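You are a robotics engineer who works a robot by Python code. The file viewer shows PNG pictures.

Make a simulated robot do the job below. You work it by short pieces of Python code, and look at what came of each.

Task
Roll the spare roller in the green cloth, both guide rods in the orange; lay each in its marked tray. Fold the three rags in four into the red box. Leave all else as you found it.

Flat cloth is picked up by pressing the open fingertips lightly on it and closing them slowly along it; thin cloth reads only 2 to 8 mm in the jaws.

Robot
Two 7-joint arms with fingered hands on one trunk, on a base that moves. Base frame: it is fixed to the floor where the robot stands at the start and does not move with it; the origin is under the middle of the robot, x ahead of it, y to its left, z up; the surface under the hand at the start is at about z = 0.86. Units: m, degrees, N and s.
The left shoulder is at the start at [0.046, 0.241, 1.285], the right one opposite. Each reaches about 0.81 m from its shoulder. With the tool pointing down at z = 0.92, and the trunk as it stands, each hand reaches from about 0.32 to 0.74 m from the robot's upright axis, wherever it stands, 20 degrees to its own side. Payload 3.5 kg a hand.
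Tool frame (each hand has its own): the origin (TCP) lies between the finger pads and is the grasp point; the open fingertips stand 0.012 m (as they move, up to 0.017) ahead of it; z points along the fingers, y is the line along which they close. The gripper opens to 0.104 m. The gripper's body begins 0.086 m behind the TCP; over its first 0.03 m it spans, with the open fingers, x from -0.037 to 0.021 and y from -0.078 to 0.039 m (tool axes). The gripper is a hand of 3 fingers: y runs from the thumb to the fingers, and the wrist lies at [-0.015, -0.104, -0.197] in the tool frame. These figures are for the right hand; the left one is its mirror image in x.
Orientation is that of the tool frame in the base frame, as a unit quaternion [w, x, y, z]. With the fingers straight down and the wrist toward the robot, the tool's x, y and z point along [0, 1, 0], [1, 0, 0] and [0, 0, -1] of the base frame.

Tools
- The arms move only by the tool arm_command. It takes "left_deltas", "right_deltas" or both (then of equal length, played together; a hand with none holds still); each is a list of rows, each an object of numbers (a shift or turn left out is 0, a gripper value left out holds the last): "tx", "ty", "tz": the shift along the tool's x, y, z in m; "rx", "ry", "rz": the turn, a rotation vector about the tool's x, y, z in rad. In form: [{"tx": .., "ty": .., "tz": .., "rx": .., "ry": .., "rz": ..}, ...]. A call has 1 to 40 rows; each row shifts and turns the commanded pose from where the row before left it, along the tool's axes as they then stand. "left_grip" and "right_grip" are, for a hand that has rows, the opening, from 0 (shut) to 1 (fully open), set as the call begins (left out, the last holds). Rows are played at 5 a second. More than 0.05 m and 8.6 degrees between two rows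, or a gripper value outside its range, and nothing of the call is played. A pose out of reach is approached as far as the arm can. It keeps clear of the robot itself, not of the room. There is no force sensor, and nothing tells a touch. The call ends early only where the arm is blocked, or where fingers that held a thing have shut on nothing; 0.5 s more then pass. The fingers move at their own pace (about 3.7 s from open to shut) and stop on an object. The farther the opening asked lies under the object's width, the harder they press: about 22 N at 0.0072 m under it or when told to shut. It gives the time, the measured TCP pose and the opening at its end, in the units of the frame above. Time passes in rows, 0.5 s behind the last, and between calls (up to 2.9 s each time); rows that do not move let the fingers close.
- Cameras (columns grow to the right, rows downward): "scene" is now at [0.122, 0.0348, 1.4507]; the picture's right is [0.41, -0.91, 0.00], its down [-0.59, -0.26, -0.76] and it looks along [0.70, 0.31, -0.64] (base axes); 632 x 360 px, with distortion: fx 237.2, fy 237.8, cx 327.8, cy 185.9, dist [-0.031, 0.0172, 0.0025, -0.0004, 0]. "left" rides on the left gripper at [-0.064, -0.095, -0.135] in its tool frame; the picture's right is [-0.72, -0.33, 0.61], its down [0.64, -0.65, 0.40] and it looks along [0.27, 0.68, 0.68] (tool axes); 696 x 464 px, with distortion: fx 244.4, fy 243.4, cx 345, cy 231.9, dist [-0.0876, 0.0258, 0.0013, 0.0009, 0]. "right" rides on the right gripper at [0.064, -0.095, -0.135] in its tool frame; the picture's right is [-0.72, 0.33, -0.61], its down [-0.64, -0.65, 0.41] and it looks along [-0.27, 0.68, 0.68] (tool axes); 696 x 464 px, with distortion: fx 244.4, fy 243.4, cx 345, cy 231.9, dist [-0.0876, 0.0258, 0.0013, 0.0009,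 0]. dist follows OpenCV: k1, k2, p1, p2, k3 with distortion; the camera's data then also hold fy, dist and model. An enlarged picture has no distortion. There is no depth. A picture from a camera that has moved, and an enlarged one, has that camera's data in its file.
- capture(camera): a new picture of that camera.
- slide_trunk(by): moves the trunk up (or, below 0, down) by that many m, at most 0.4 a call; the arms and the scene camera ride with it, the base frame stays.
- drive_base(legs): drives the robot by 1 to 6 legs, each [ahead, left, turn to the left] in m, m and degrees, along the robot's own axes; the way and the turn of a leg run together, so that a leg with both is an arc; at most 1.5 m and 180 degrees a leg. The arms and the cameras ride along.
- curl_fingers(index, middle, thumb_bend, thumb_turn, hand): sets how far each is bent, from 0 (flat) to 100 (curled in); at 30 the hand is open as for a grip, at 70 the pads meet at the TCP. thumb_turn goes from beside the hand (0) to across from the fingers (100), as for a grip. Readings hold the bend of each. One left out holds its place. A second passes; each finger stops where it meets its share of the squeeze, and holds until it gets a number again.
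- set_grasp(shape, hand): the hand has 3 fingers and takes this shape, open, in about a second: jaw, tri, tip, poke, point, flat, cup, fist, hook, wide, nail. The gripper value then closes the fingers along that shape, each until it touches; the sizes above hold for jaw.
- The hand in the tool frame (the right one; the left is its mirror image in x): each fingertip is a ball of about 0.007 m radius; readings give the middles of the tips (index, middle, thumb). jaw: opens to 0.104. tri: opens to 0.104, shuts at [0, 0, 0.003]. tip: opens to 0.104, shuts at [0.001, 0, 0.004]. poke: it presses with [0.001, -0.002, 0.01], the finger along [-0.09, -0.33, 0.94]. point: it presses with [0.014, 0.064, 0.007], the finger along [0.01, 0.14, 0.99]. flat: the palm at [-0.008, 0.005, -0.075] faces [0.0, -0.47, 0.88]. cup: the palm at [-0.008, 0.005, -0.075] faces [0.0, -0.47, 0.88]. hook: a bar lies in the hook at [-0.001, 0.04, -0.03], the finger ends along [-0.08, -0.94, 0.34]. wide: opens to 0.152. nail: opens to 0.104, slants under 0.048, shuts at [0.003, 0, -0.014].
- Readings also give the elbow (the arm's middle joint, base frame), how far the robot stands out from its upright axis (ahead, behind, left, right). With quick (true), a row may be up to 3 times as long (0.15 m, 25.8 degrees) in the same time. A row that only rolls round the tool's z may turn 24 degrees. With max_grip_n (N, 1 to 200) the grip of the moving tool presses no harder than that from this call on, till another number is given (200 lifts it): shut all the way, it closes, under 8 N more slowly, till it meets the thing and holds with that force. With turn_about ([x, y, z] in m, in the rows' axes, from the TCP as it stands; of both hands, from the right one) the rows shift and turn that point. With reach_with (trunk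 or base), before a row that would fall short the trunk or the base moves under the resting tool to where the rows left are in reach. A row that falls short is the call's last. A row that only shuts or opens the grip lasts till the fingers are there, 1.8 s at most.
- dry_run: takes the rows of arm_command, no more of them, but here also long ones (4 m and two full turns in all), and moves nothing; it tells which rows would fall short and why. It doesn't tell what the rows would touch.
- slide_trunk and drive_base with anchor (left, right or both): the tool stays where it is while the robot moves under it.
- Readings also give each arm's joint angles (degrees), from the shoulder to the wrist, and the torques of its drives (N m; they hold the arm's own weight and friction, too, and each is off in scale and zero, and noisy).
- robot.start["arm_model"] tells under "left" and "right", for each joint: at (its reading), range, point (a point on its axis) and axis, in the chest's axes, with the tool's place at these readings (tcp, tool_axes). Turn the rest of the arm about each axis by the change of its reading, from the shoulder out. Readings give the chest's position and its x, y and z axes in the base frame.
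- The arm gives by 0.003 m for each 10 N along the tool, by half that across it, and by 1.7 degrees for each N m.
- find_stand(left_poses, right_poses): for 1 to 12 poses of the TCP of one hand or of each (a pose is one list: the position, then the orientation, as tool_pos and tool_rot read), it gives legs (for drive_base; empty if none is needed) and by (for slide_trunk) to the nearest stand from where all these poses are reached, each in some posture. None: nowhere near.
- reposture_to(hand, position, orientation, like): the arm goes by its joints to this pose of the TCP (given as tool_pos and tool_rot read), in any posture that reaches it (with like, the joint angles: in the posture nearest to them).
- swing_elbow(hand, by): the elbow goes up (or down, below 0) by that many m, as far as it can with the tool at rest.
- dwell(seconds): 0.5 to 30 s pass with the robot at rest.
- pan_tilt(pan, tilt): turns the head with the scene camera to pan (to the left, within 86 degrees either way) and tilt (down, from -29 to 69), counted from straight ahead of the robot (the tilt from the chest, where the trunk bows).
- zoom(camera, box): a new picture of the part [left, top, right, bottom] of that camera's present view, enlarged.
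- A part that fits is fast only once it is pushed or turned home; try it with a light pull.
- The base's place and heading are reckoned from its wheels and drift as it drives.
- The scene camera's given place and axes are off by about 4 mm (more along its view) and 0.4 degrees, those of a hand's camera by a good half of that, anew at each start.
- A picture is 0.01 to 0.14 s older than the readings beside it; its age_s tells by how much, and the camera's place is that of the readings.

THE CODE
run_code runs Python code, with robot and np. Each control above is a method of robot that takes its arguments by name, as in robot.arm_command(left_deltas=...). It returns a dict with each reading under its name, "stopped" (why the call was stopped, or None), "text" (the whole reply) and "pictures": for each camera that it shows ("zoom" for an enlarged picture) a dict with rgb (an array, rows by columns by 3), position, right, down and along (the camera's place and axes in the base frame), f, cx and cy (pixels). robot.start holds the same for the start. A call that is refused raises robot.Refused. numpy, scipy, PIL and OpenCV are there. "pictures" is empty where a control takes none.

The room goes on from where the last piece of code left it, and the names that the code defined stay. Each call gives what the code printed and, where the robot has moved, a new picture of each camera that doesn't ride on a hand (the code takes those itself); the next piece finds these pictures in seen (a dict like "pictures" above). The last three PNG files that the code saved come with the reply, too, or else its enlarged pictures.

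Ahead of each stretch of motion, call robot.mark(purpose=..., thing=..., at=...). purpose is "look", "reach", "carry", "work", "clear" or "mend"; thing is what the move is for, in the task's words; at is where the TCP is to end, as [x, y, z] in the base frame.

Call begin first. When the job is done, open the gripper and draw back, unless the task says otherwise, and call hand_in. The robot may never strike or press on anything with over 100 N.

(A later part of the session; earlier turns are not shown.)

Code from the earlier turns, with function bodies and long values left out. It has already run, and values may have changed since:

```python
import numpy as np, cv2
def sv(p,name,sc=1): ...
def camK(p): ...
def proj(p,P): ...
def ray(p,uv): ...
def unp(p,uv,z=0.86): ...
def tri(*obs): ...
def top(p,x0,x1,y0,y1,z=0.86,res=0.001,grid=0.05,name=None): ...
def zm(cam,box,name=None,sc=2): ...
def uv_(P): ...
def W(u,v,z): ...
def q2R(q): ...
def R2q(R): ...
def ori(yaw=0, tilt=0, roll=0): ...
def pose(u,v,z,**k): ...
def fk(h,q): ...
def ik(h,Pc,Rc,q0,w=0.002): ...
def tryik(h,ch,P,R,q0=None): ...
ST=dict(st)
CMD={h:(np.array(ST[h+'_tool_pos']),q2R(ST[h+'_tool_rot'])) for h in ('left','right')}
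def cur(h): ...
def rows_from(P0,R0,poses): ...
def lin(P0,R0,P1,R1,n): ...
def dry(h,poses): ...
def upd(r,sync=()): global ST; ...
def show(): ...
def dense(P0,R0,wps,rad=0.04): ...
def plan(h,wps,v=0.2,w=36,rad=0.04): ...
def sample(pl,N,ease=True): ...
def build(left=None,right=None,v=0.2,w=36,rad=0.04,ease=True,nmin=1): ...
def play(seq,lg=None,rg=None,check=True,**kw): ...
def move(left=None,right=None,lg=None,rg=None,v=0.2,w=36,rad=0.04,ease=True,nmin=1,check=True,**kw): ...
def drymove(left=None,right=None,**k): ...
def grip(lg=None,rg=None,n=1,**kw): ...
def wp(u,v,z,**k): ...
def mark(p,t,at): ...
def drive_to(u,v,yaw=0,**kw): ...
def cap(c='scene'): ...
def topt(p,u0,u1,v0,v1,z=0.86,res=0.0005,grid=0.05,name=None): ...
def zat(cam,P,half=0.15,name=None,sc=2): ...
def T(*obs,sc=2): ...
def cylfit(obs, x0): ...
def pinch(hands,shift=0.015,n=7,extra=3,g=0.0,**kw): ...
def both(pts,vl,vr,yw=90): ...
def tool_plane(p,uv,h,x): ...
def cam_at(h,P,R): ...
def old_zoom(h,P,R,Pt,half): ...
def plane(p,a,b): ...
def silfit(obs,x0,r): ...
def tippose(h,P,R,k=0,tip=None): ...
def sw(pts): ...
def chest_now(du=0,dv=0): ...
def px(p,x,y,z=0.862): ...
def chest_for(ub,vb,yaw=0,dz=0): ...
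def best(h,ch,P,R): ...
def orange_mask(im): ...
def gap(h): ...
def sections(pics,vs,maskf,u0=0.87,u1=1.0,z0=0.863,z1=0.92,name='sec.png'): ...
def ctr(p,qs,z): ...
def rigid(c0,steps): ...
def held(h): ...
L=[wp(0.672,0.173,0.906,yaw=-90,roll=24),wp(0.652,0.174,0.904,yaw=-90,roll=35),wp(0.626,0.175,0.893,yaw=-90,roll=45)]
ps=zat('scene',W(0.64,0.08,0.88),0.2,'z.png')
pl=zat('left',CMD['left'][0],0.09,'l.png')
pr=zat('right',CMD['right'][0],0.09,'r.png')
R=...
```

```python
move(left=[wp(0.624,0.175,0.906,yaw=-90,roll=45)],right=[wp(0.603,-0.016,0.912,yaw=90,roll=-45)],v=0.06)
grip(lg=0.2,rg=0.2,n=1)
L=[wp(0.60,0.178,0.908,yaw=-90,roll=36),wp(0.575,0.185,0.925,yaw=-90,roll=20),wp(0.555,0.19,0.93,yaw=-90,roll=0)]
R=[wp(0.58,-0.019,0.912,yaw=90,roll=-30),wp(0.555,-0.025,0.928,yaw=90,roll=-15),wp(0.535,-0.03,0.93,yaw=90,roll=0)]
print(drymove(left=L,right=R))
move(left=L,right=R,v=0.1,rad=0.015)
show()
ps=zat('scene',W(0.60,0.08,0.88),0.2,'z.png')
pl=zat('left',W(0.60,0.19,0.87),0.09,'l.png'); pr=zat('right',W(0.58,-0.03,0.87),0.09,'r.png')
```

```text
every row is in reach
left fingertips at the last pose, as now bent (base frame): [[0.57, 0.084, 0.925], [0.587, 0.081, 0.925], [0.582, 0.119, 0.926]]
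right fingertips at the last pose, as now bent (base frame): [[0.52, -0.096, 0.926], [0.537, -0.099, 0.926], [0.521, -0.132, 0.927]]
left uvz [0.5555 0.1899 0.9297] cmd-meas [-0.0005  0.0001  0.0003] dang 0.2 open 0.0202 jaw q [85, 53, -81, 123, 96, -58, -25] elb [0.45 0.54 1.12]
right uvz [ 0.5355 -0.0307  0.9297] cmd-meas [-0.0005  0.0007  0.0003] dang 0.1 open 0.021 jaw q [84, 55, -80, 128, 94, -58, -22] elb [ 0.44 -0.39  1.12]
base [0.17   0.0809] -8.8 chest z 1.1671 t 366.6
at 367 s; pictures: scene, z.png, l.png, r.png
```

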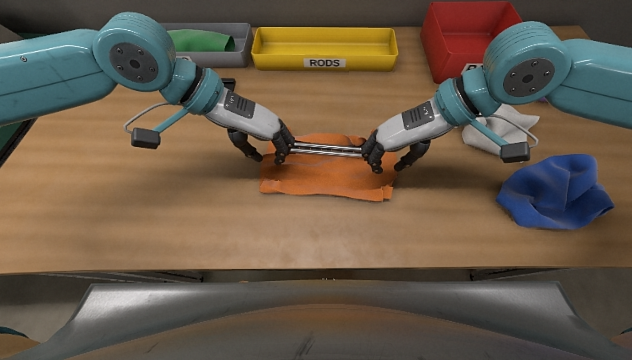

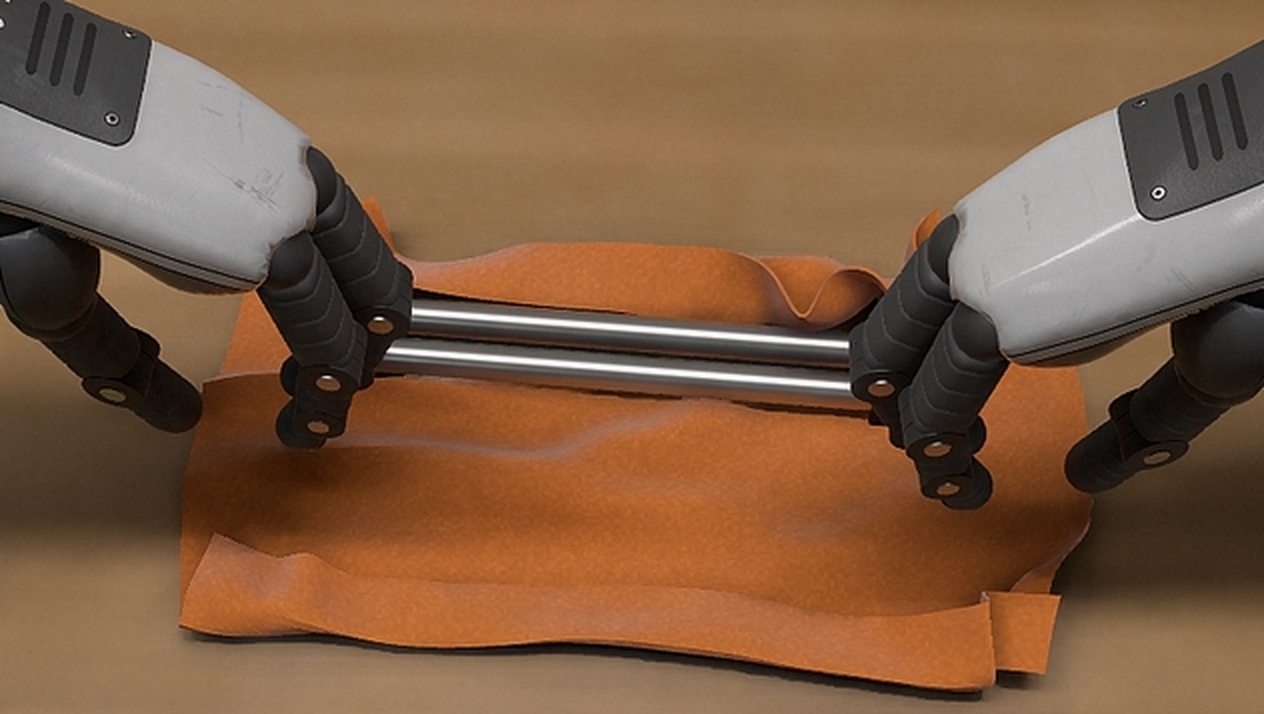

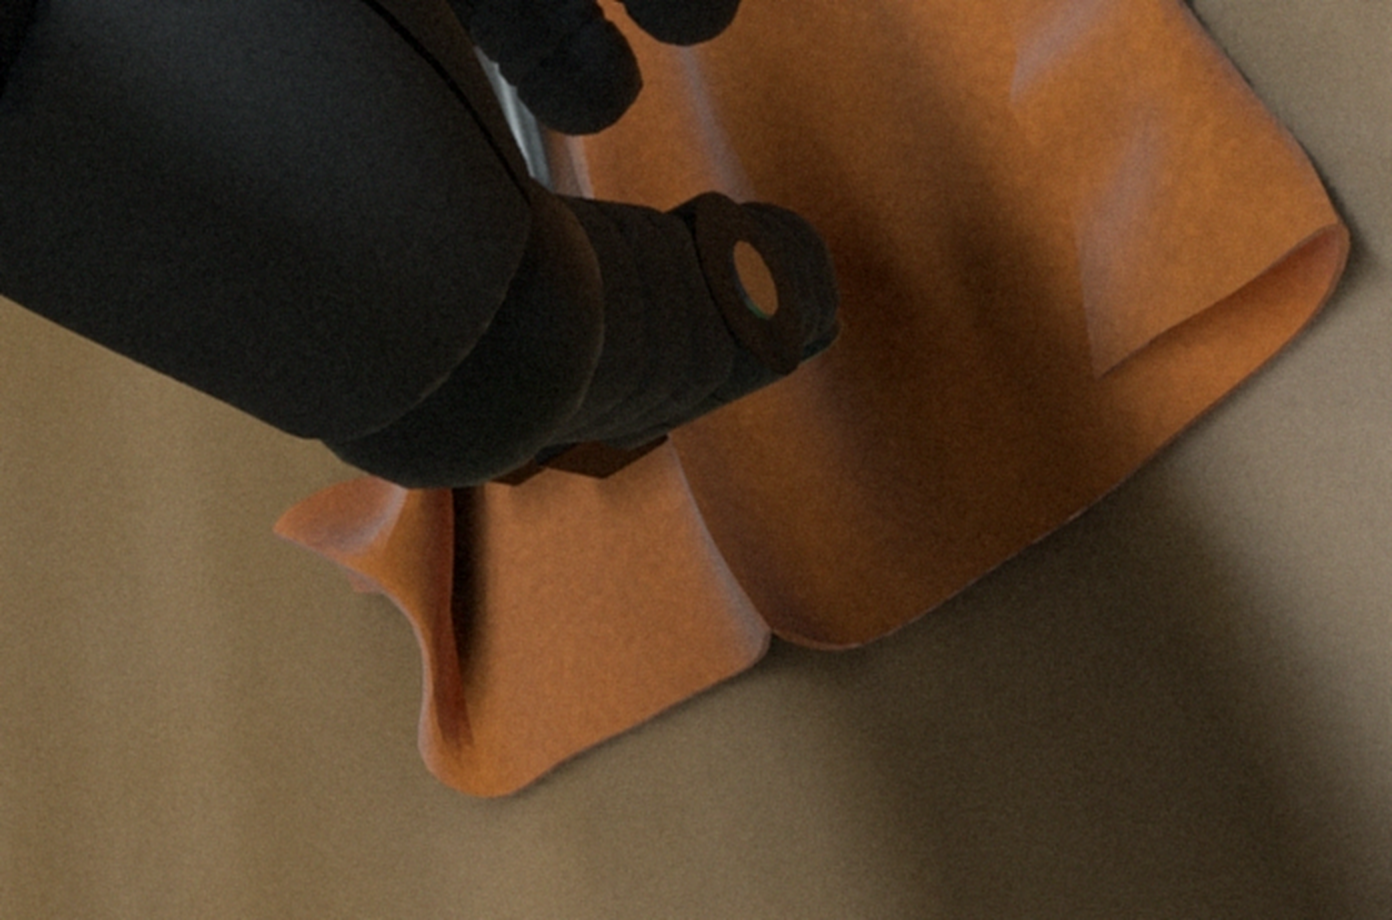

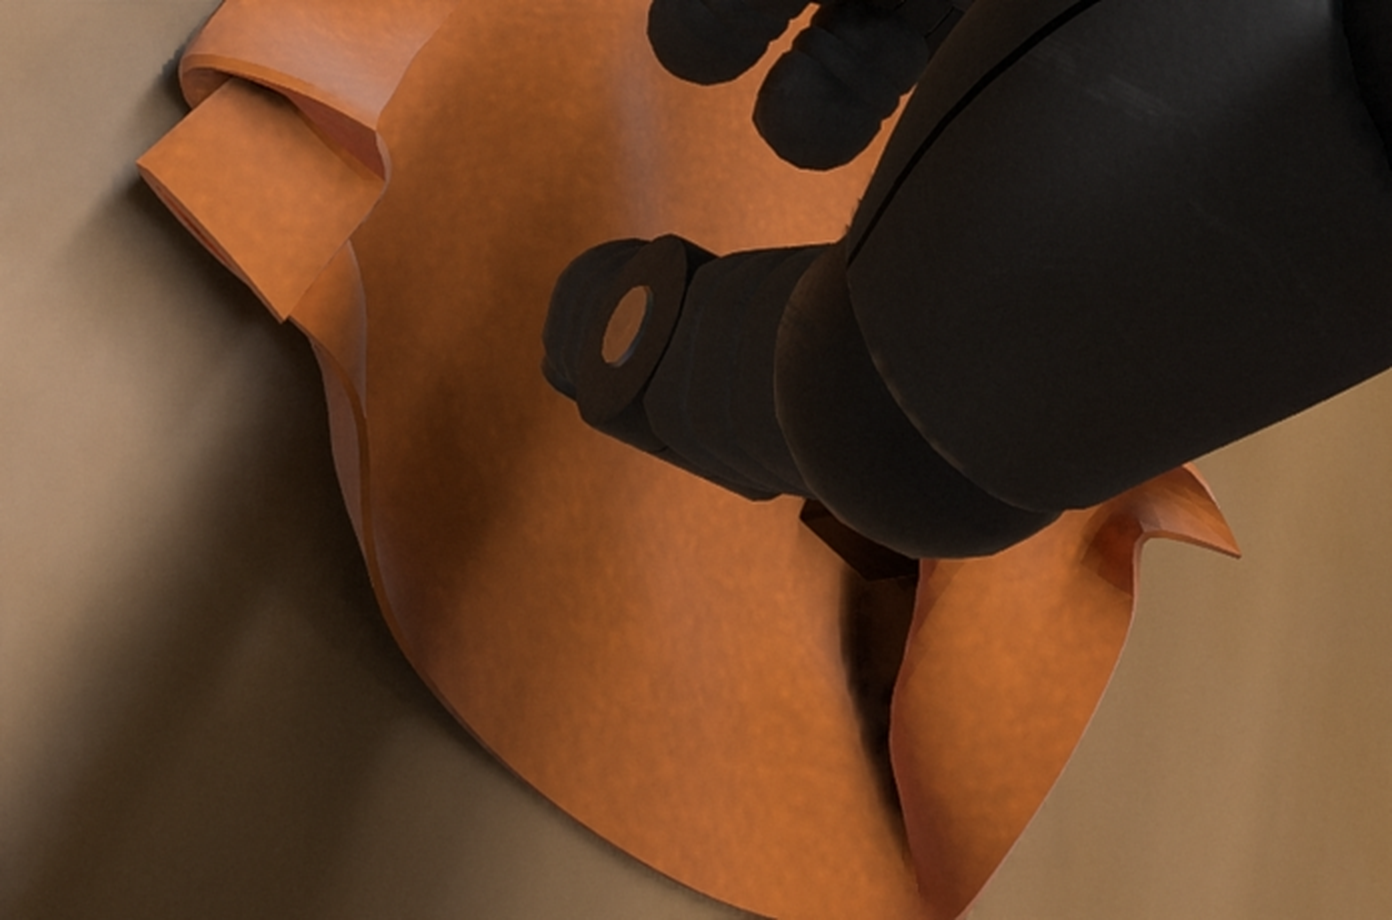

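```python
ps=cap('scene'); pl=cap('left'); pr=cap('right')
sv(ps,'s.png',2); sv(pl,'l.png',1.5); sv(pr,'r.png',1.5)
show()
```

```text
left uvz [0.5555 0.1899 0.9297] cmd-meas [-0.0005  0.0001  0.0003] dang 0.2 open 0.0202 jaw q [85, 53, -81, 123, 96, -58, -25] elb [0.45 0.54 1.12]
right uvz [ 0.5355 -0.0307  0.9297] cmd-meas [-0.0005  0.0007  0.0003] dang 0.1 open 0.021 jaw q [84, 55, -80, 128, 94, -58, -22] elb [ 0.44 -0.39  1.12]
base [0.17   0.0809] -8.8 chest z 1.1671 t 366.6
at 367 s; pictures: s.png, l.png, r.png
```

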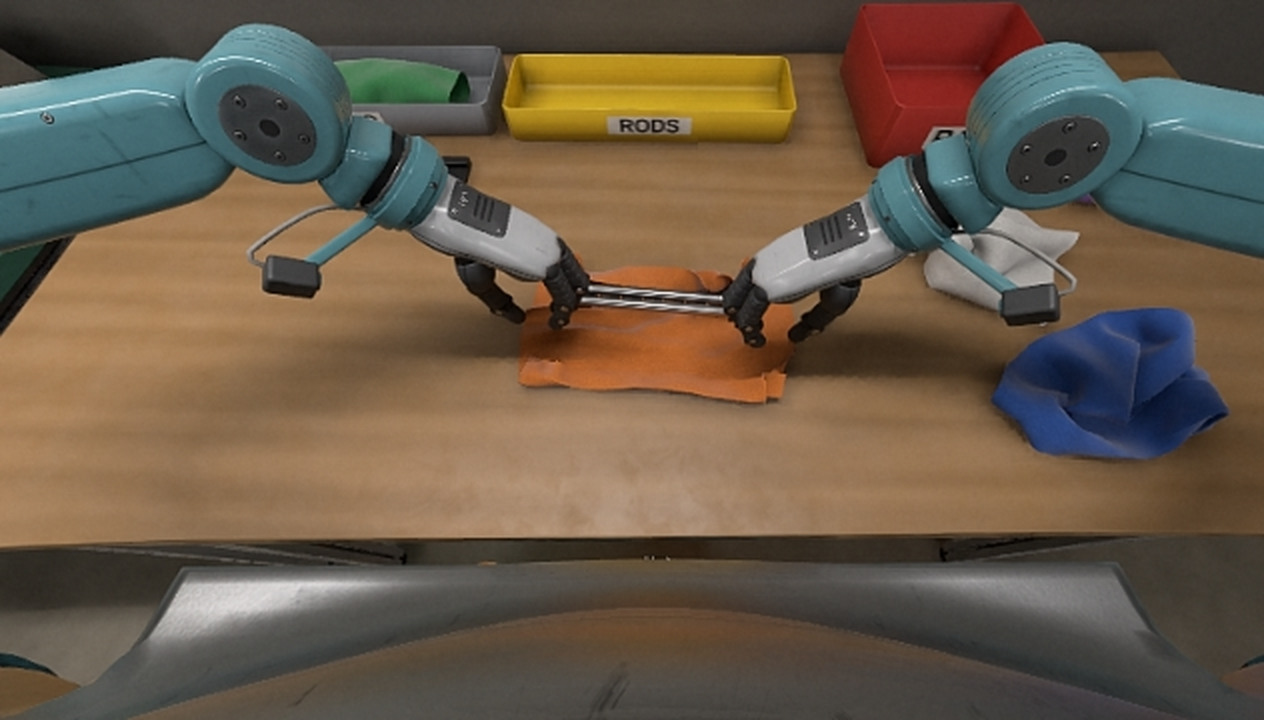

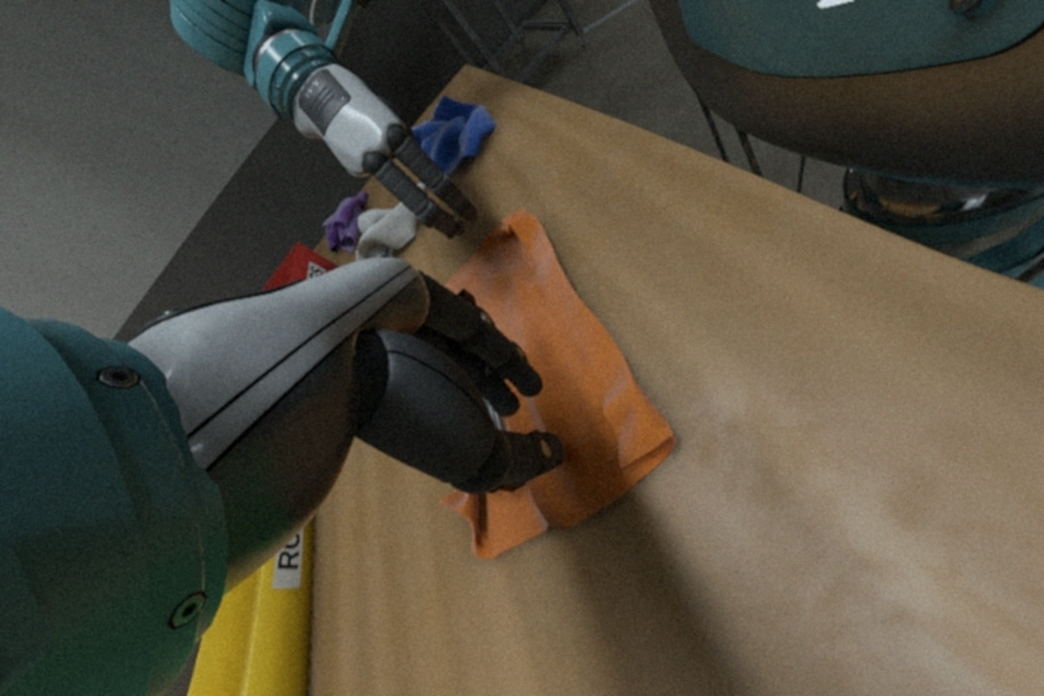

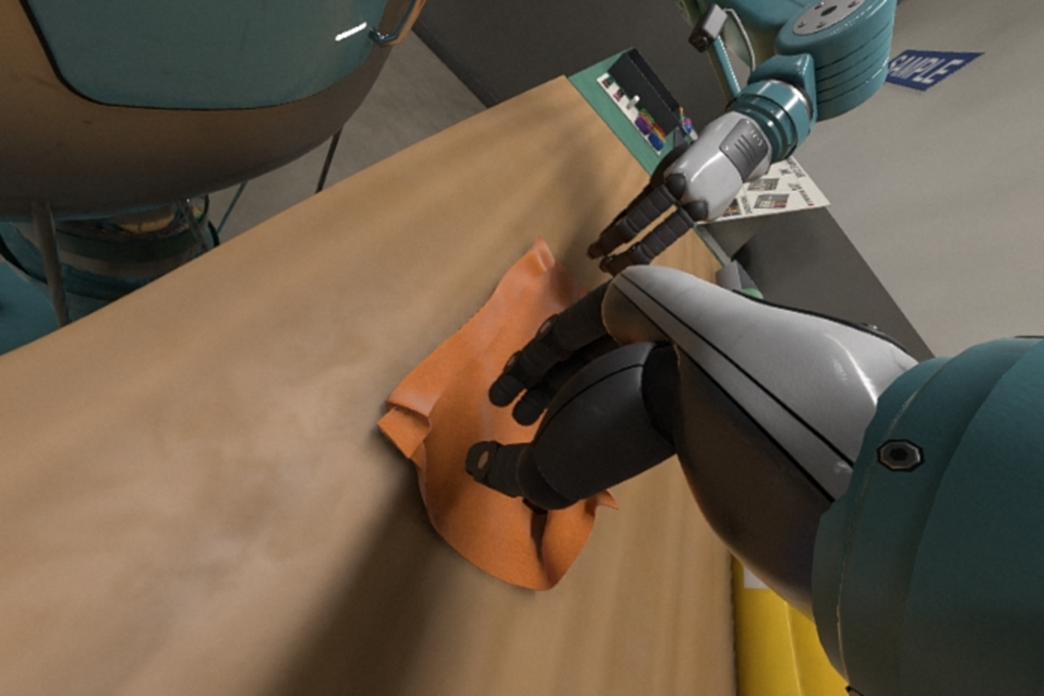

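```python
z1=zat('scene',W(0.60,0.08,0.87),0.19,'z1.png')
z2=zat('left',W(0.62,0.19,0.87),0.11,'z2.png')
z3=zat('right',W(0.60,-0.04,0.87),0.11,'z3.png')
```

```text
at 367 s; pictures: z1.png, z2.png, z3.png
```

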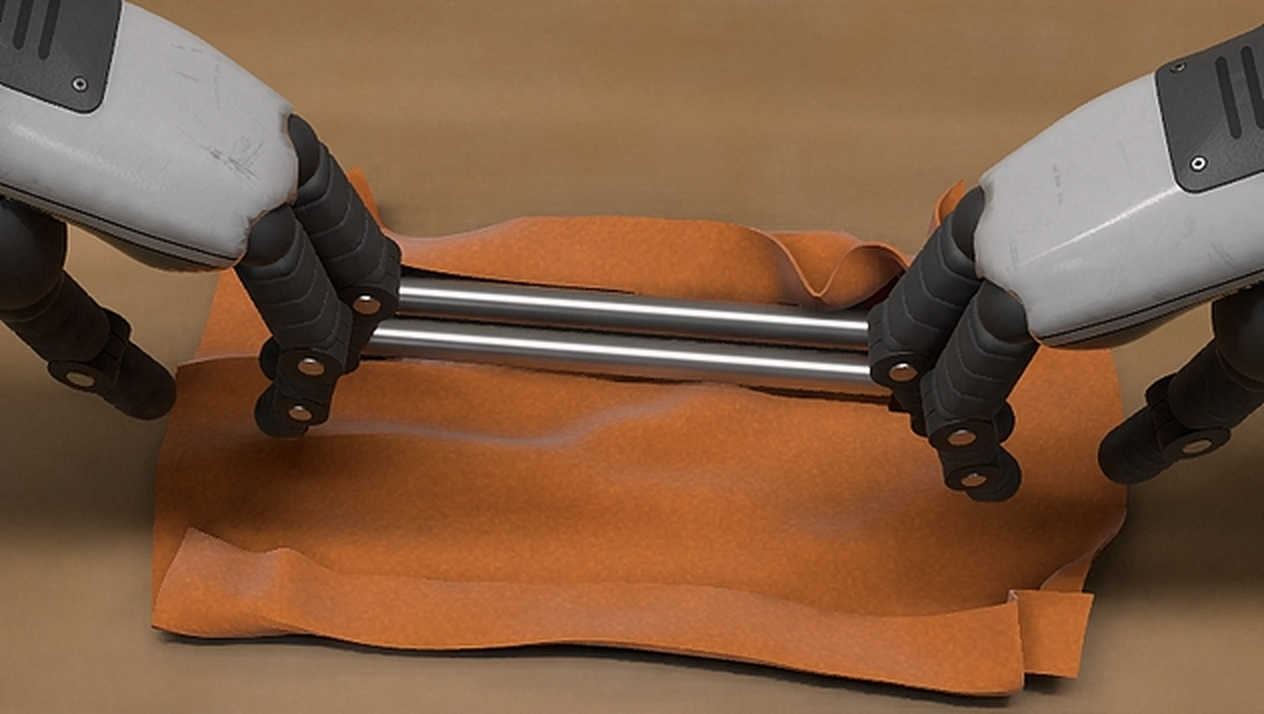

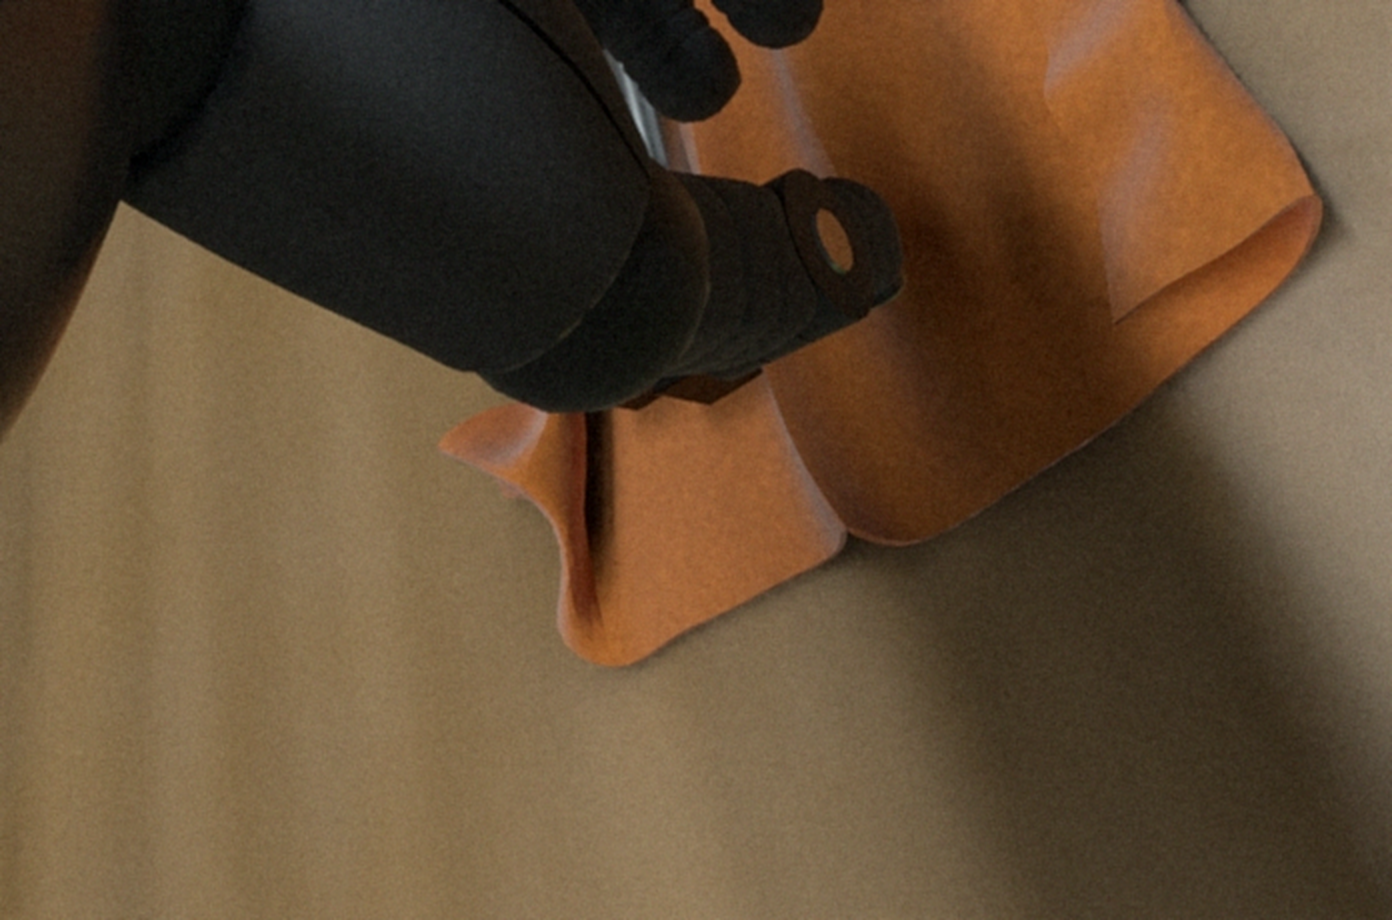

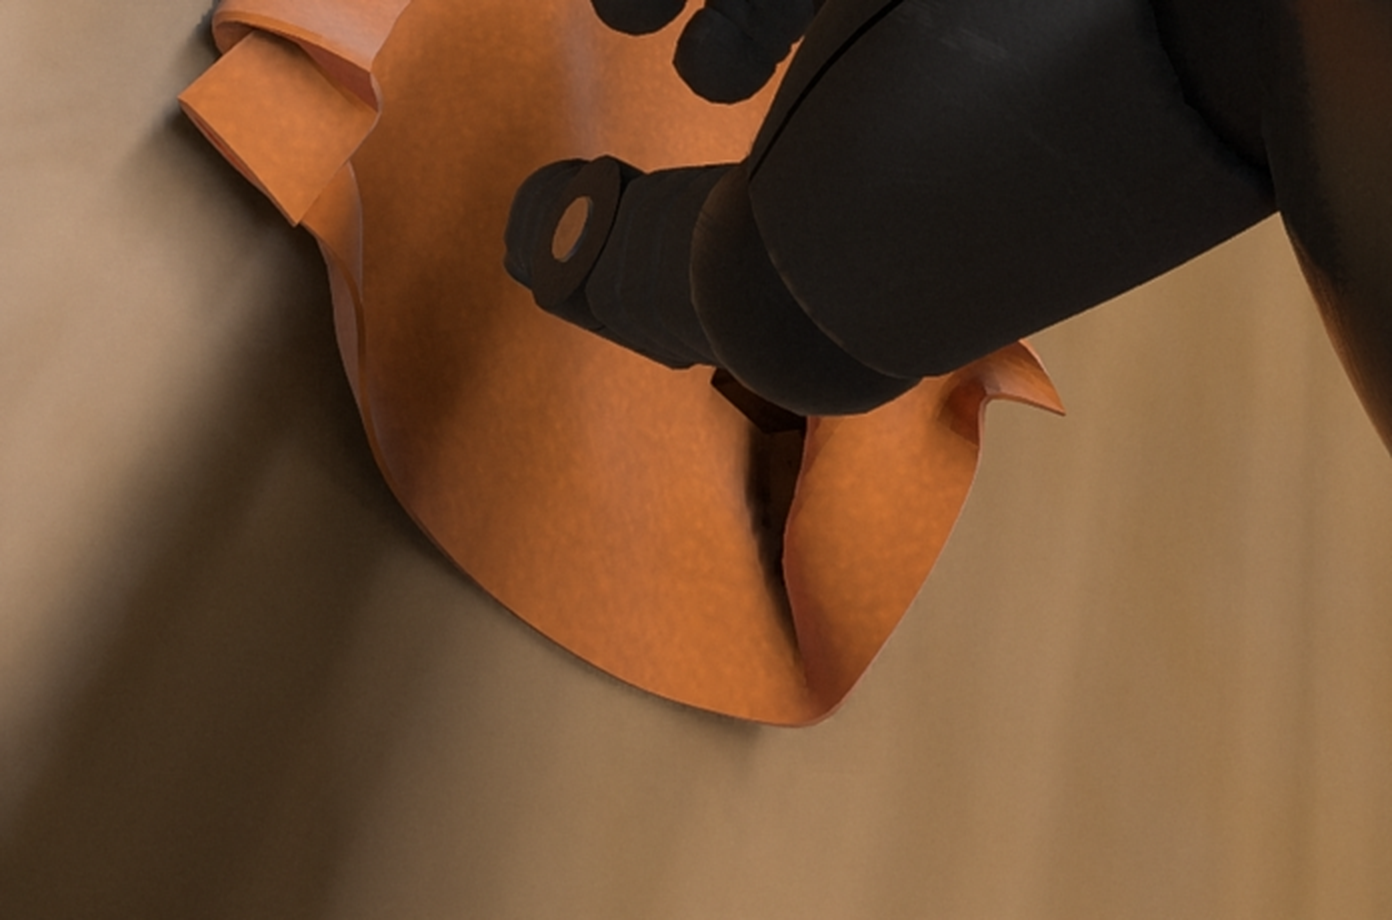

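```python
print('L far corner',T((z1,(355,168)),(z2,(440,447))))
print('R far corner',T((z1,(962,180)),(z3,(1063,412))))
print('L near hem corner',T((z1,(190,529)),(z2,(1114,322))))
print('L near fold',T((z1,(153,627)),(z2,(1318,200))))
print('R near corner',T((z1,(1093,595)),(z3,(297,222))))
print('R near fold',T((z1,(1078,678)),(z3,(180,100))))
print('R hem pleat',T((z1,(1012,592)),(z3,(378,115))))
for nm,p,pts in [('z2',z2,[(610,665),(562,630),(555,530),(510,475),(500,408),(585,415),(590,560),(848,535),(705,402),(762,372),(625,407)]),('z3',z3,[(800,725),(783,560),(808,420),(980,450),(990,398),(1025,342),(950,378),(714,380),(765,432)])]:
    for q in pts:
        print(nm,q,[np.round(px(p,*q,z=z)[:2],3).tolist() for z in (0.862,0.875,0.89)])
print(uv_(z1['position']),uv_(z2['position']),uv_(z3['position']))
```

```text
[0.6629 0.1688 0.8864] [0.0002, 0.0002]
L far corner [0.68115995 0.06305646 0.88639561]
[ 0.6414 -0.0157  0.9086] [0.0014, 0.0014]
R far corner [ 0.63100058 -0.11585763  0.90855714]
[0.5465 0.2115 0.8659] [0.0007, 0.0007]
L near hem corner [0.57285026 0.12341886 0.86589442]
[0.5114 0.2161 0.8728] [0.0005, 0.0005]
L near fold [0.53895315 0.13346917 0.87282335]
[ 0.5203 -0.049   0.8716] [0.0012, 0.0012]
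R near corner [ 0.50622964 -0.1298345   0.87157448]
[ 0.4961 -0.0429  0.8685] [0.0013, 0.0013]
R near fold [ 0.48324449 -0.11994996  0.86846233]
[ 0.5227 -0.0267  0.8693] [0.0009, 0.0009]
R hem pleat [ 0.5120688  -0.10809205  0.86925542]
z2 (610, 665) [[0.657, 0.209], [0.647, 0.214], [0.634, 0.22]]
z2 (562, 630) [[0.666, 0.199], [0.655, 0.205], [0.642, 0.211]]
z2 (555, 530) [[0.662, 0.183], [0.651, 0.189], [0.639, 0.197]]
z2 (510, 475) [[0.67, 0.168], [0.658, 0.175], [0.645, 0.184]]
z2 (500, 408) [[0.669, 0.154], [0.657, 0.163], [0.644, 0.172]]
z2 (585, 415) [[0.649, 0.167], [0.638, 0.175], [0.627, 0.184]]
z2 (590, 560) [[0.656, 0.192], [0.646, 0.198], [0.633, 0.204]]
z2 (848, 535) [[0.604, 0.214], [0.597, 0.218], [0.589, 0.223]]
z2 (705, 402) [[0.622, 0.18], [0.614, 0.187], [0.604, 0.195]]
z2 (762, 372) [[0.609, 0.182], [0.601, 0.189], [0.592, 0.196]]
z2 (625, 407) [[0.639, 0.171], [0.63, 0.179], [0.619, 0.187]]
z3 (800, 725) [[0.643, -0.067], [0.632, -0.07], [0.619, -0.075]]
z3 (783, 560) [[0.63, -0.045], [0.62, -0.05], [0.608, -0.056]]
z3 (808, 420) [[0.627, -0.021], [0.617, -0.028], [0.606, -0.035]]
z3 (980, 450) [[0.672, -0.003], [0.659, -0.011], [0.644, -0.02]]
z3 (990, 398) [[0.672, 0.008], [0.659, -0.0], [0.644, -0.01]]
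z3 (1025, 342) [[0.679, 0.026], [0.666, 0.016], [0.651, 0.005]]
z3 (950, 378) [[0.66, 0.006], [0.648, -0.002], [0.634, -0.012]]
z3 (714, 380) [[0.604, -0.026], [0.596, -0.032], [0.586, -0.04]]
z3 (765, 432) [[0.618, -0.028], [0.609, -0.034], [0.598, -0.042]]
[0.3162 0.0814 1.298 ] [0.492  0.2853 1.0635] [ 0.4706 -0.1258  1.0659]
at 367 s; pictures: none, as the robot has not moved
```

```python
a1=zat('left',W(0.655,0.185,0.878),0.045,'a1.png')
a2=zat('right',W(0.635,-0.03,0.89),0.05,'a2.png')
a3=zat('scene',W(0.64,0.08,0.885),0.125,'a3.png')
```

```text
at 367 s; pictures: a1.png, a2.png, a3.png
```

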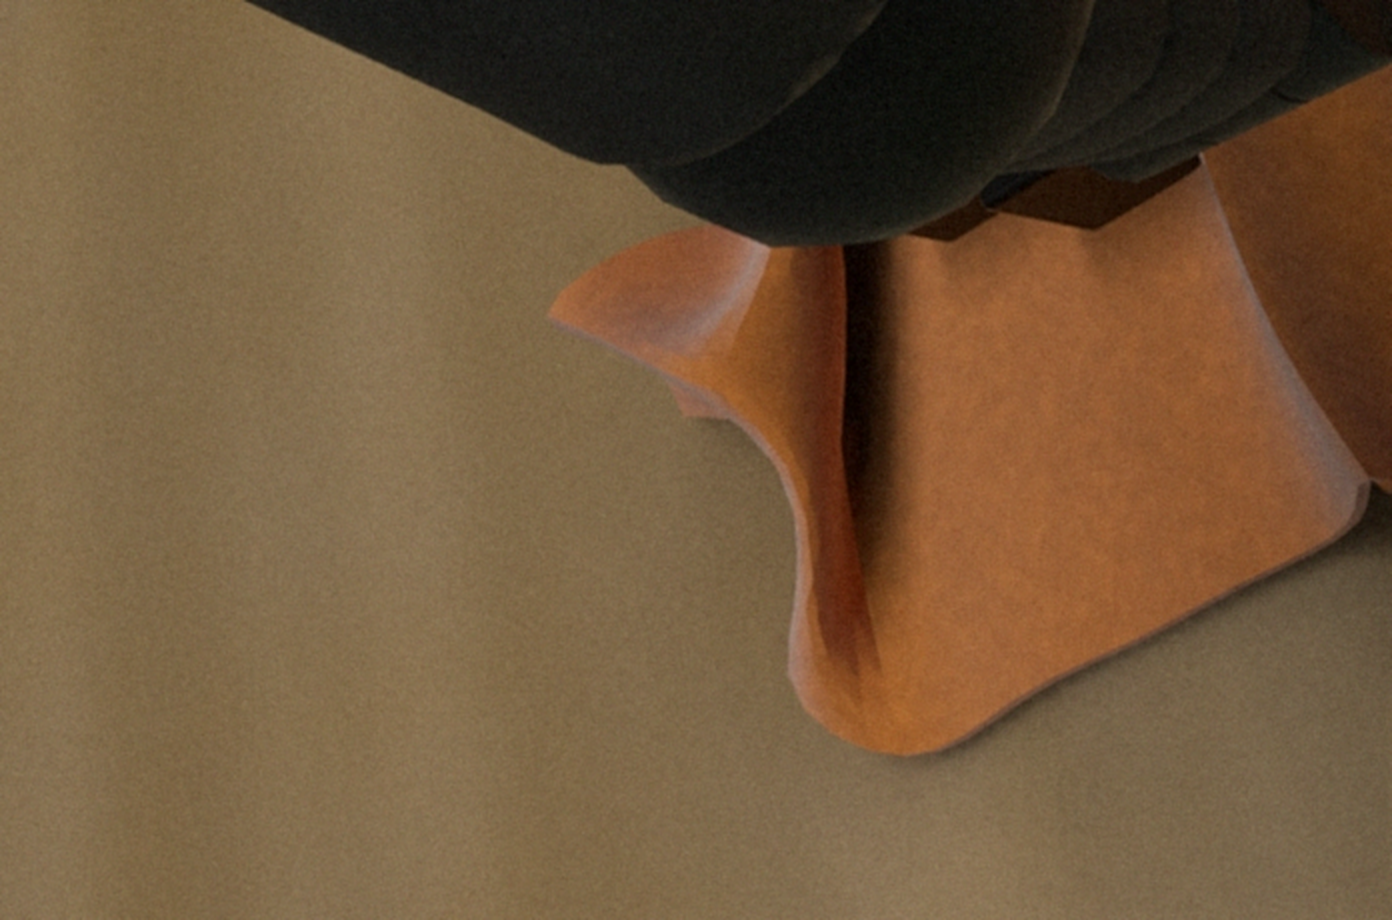

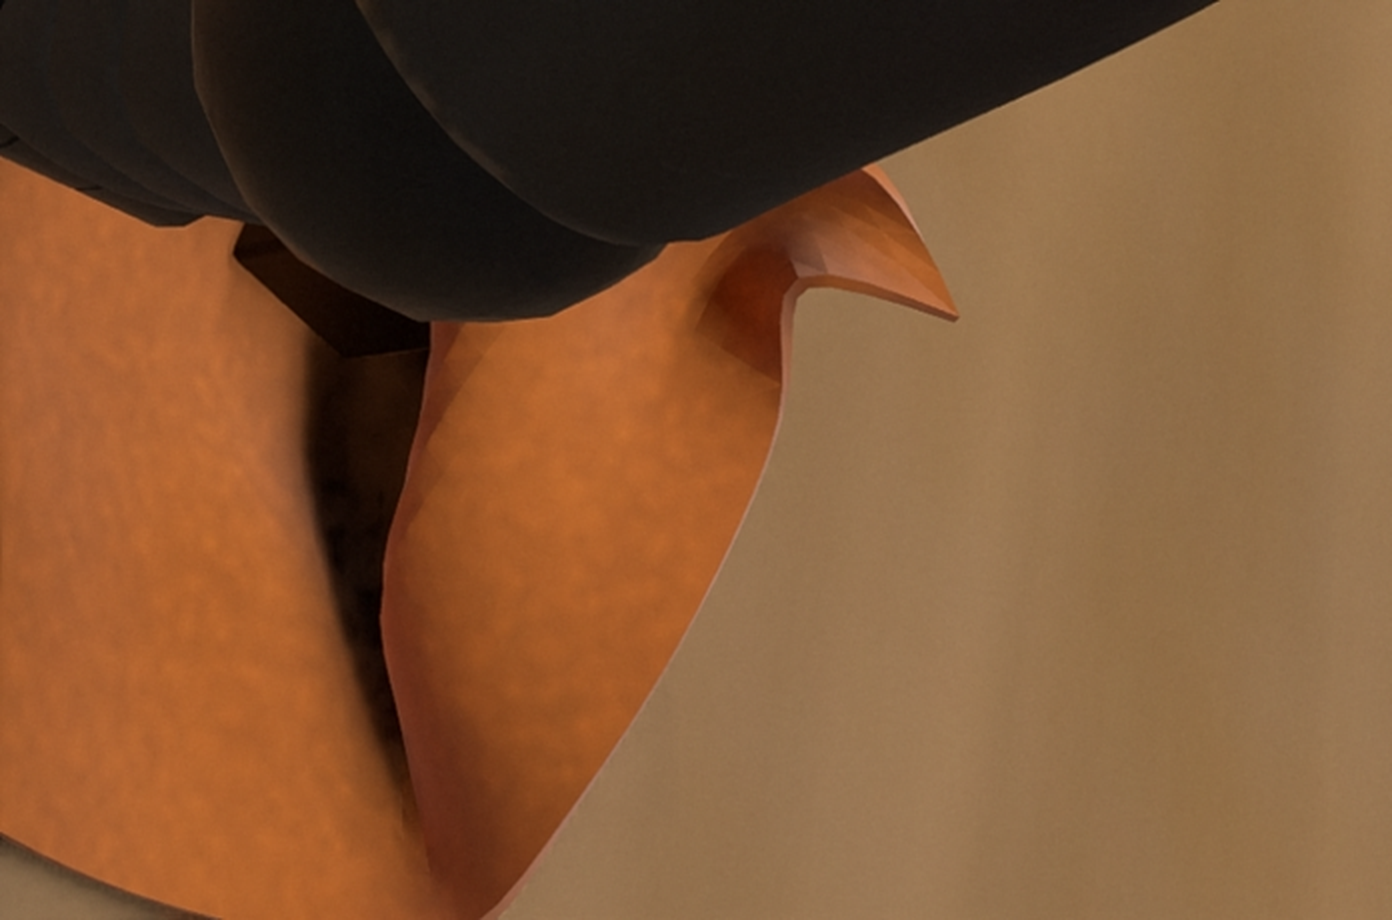

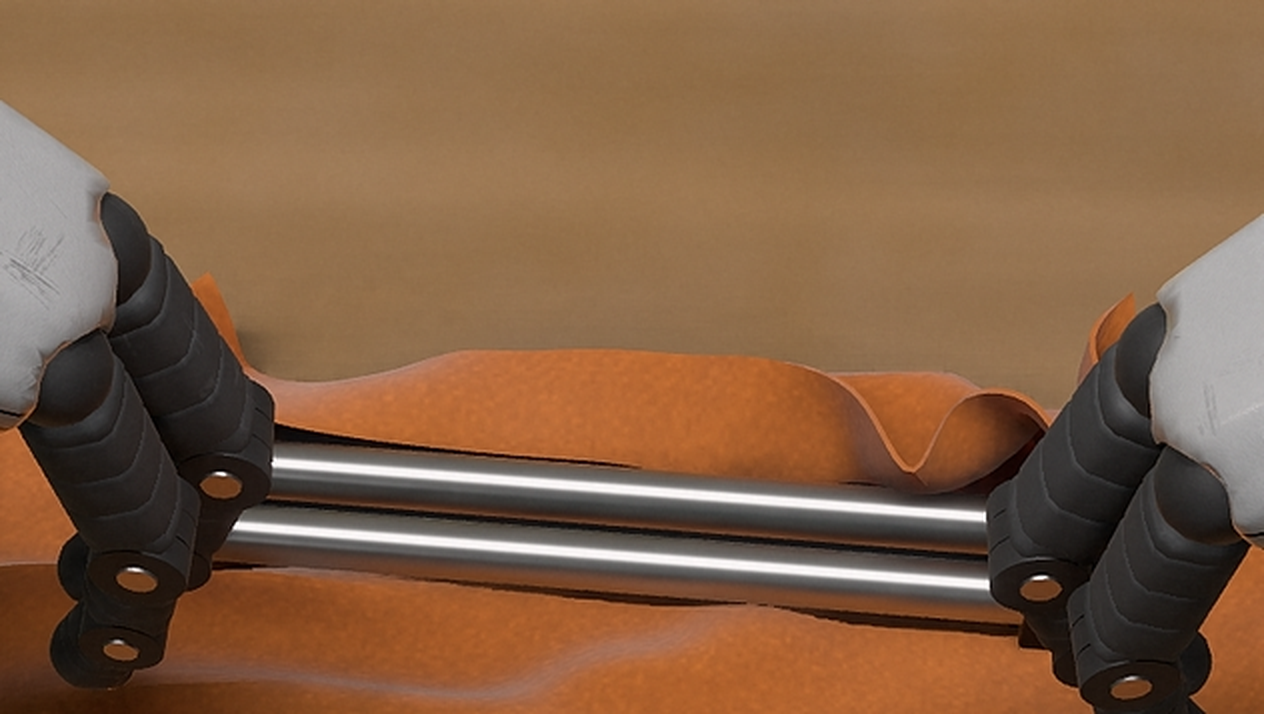

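```python
import inspect
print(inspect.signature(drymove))
L=[wp(0.62,0.18,0.945,yaw=-70),wp(0.661,0.172,0.92,yaw=-55),wp(0.661,0.172,0.88,yaw=-55),wp(0.655,0.19,0.905,yaw=-40,tilt=5),wp(0.625,0.205,0.905,yaw=-25,tilt=10),wp(0.60,0.207,0.885,yaw=-20,tilt=15),wp(0.565,0.21,0.885,yaw=-25,tilt=10)]
R=[wp(0.60,-0.02,0.95,yaw=70),wp(0.644,-0.009,0.935,yaw=55),wp(0.644,-0.009,0.90,yaw=55),wp(0.635,-0.03,0.91,yaw=40,tilt=5),wp(0.605,-0.042,0.905,yaw=25,tilt=10),wp(0.578,-0.043,0.885,yaw=20,tilt=15),wp(0.545,-0.045,0.885,yaw=25,tilt=10)]
r=drymove(left=L,right=R); print(r if not isinstance(r,dict) else r['text'])
```

```text
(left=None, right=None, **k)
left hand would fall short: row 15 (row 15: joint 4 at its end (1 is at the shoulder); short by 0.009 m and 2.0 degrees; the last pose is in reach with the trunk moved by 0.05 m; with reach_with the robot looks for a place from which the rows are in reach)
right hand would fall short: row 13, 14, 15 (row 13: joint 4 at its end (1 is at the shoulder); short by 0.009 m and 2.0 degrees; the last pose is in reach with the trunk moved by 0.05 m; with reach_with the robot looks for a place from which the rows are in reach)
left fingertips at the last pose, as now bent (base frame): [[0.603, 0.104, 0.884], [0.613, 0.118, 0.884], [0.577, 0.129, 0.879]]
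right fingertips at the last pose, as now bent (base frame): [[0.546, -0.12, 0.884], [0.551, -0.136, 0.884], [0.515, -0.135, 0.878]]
at 367 s; pictures: scene
```

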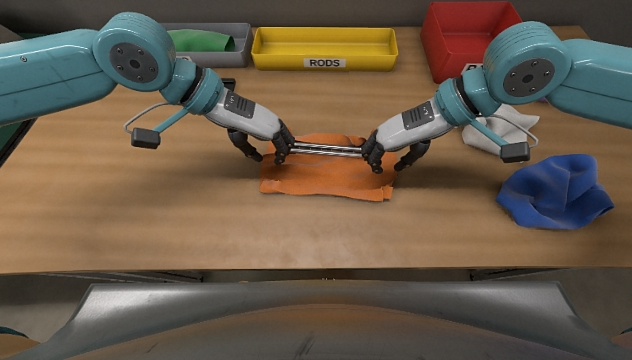

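```python
mark('reach','orange cloth',W(0.661,0.172,0.915))
r=robot.drive_base(legs=[[-0.07,0,0]],anchor='both'); upd(r,sync=('left','right')); print(r['stopped'])
show()
r=drymove(left=L,right=R); print(r if not isinstance(r,dict) else r['text'])
move(left=[wp(0.62,0.18,0.94,yaw=-70),wp(0.661,0.172,0.915,yaw=-55)],right=[wp(0.60,-0.02,0.95,yaw=70),wp(0.644,-0.009,0.935,yaw=55)],lg=0.25,rg=0.25)
show()
z1=zat('scene',W(0.62,0.08,0.88),0.17,'z1.png')
z2=zat('left',W(0.655,0.18,0.885),0.07,'z2.png')
z3=zat('right',W(0.635,-0.02,0.90),0.07,'z3.png')
```

```text
None
left uvz [0.5563 0.1898 0.9295] cmd-meas [0. 0. 0.] dang 0.0 open 0.0202 jaw q [87, 46, -80, 106, 102, -62, -36] elb [0.4  0.52 1.12]
right uvz [ 0.5363 -0.0306  0.9294] cmd-meas [0. 0. 0.] dang 0.0 open 0.021 jaw q [84, 48, -78, 111, 100, -62, -33] elb [ 0.39 -0.37  1.11]
base [0.0986 0.0852] -8.6 chest z 1.1663 t 368.7
every row is in reach
left fingertips at the last pose, as now bent (base frame): [[0.603, 0.104, 0.884], [0.612, 0.118, 0.884], [0.576, 0.129, 0.879]]
right fingertips at the last pose, as now bent (base frame): [[0.546, -0.119, 0.884], [0.551, -0.136, 0.884], [0.514, -0.135, 0.879]]
left uvz [0.6604 0.1719 0.915 ] cmd-meas [0.0006 0.0001 0.    ] dang 0.3 open 0.0242 jaw q [89, 37, -85, 93, 82, -52, 0] elb [0.43 0.48 1.12]
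right uvz [ 0.6433 -0.009   0.935 ] cmd-meas [0.0007 0.     0.    ] dang 0.4 open 0.0259 jaw q [88, 39, -81, 98, 80, -57, 4] elb [ 0.43 -0.33  1.12]
base [0.0984 0.0851] -8.6 chest z 1.1666 t 370.7
at 371 s; pictures: scene, z1.png, z2.png, z3.png
```

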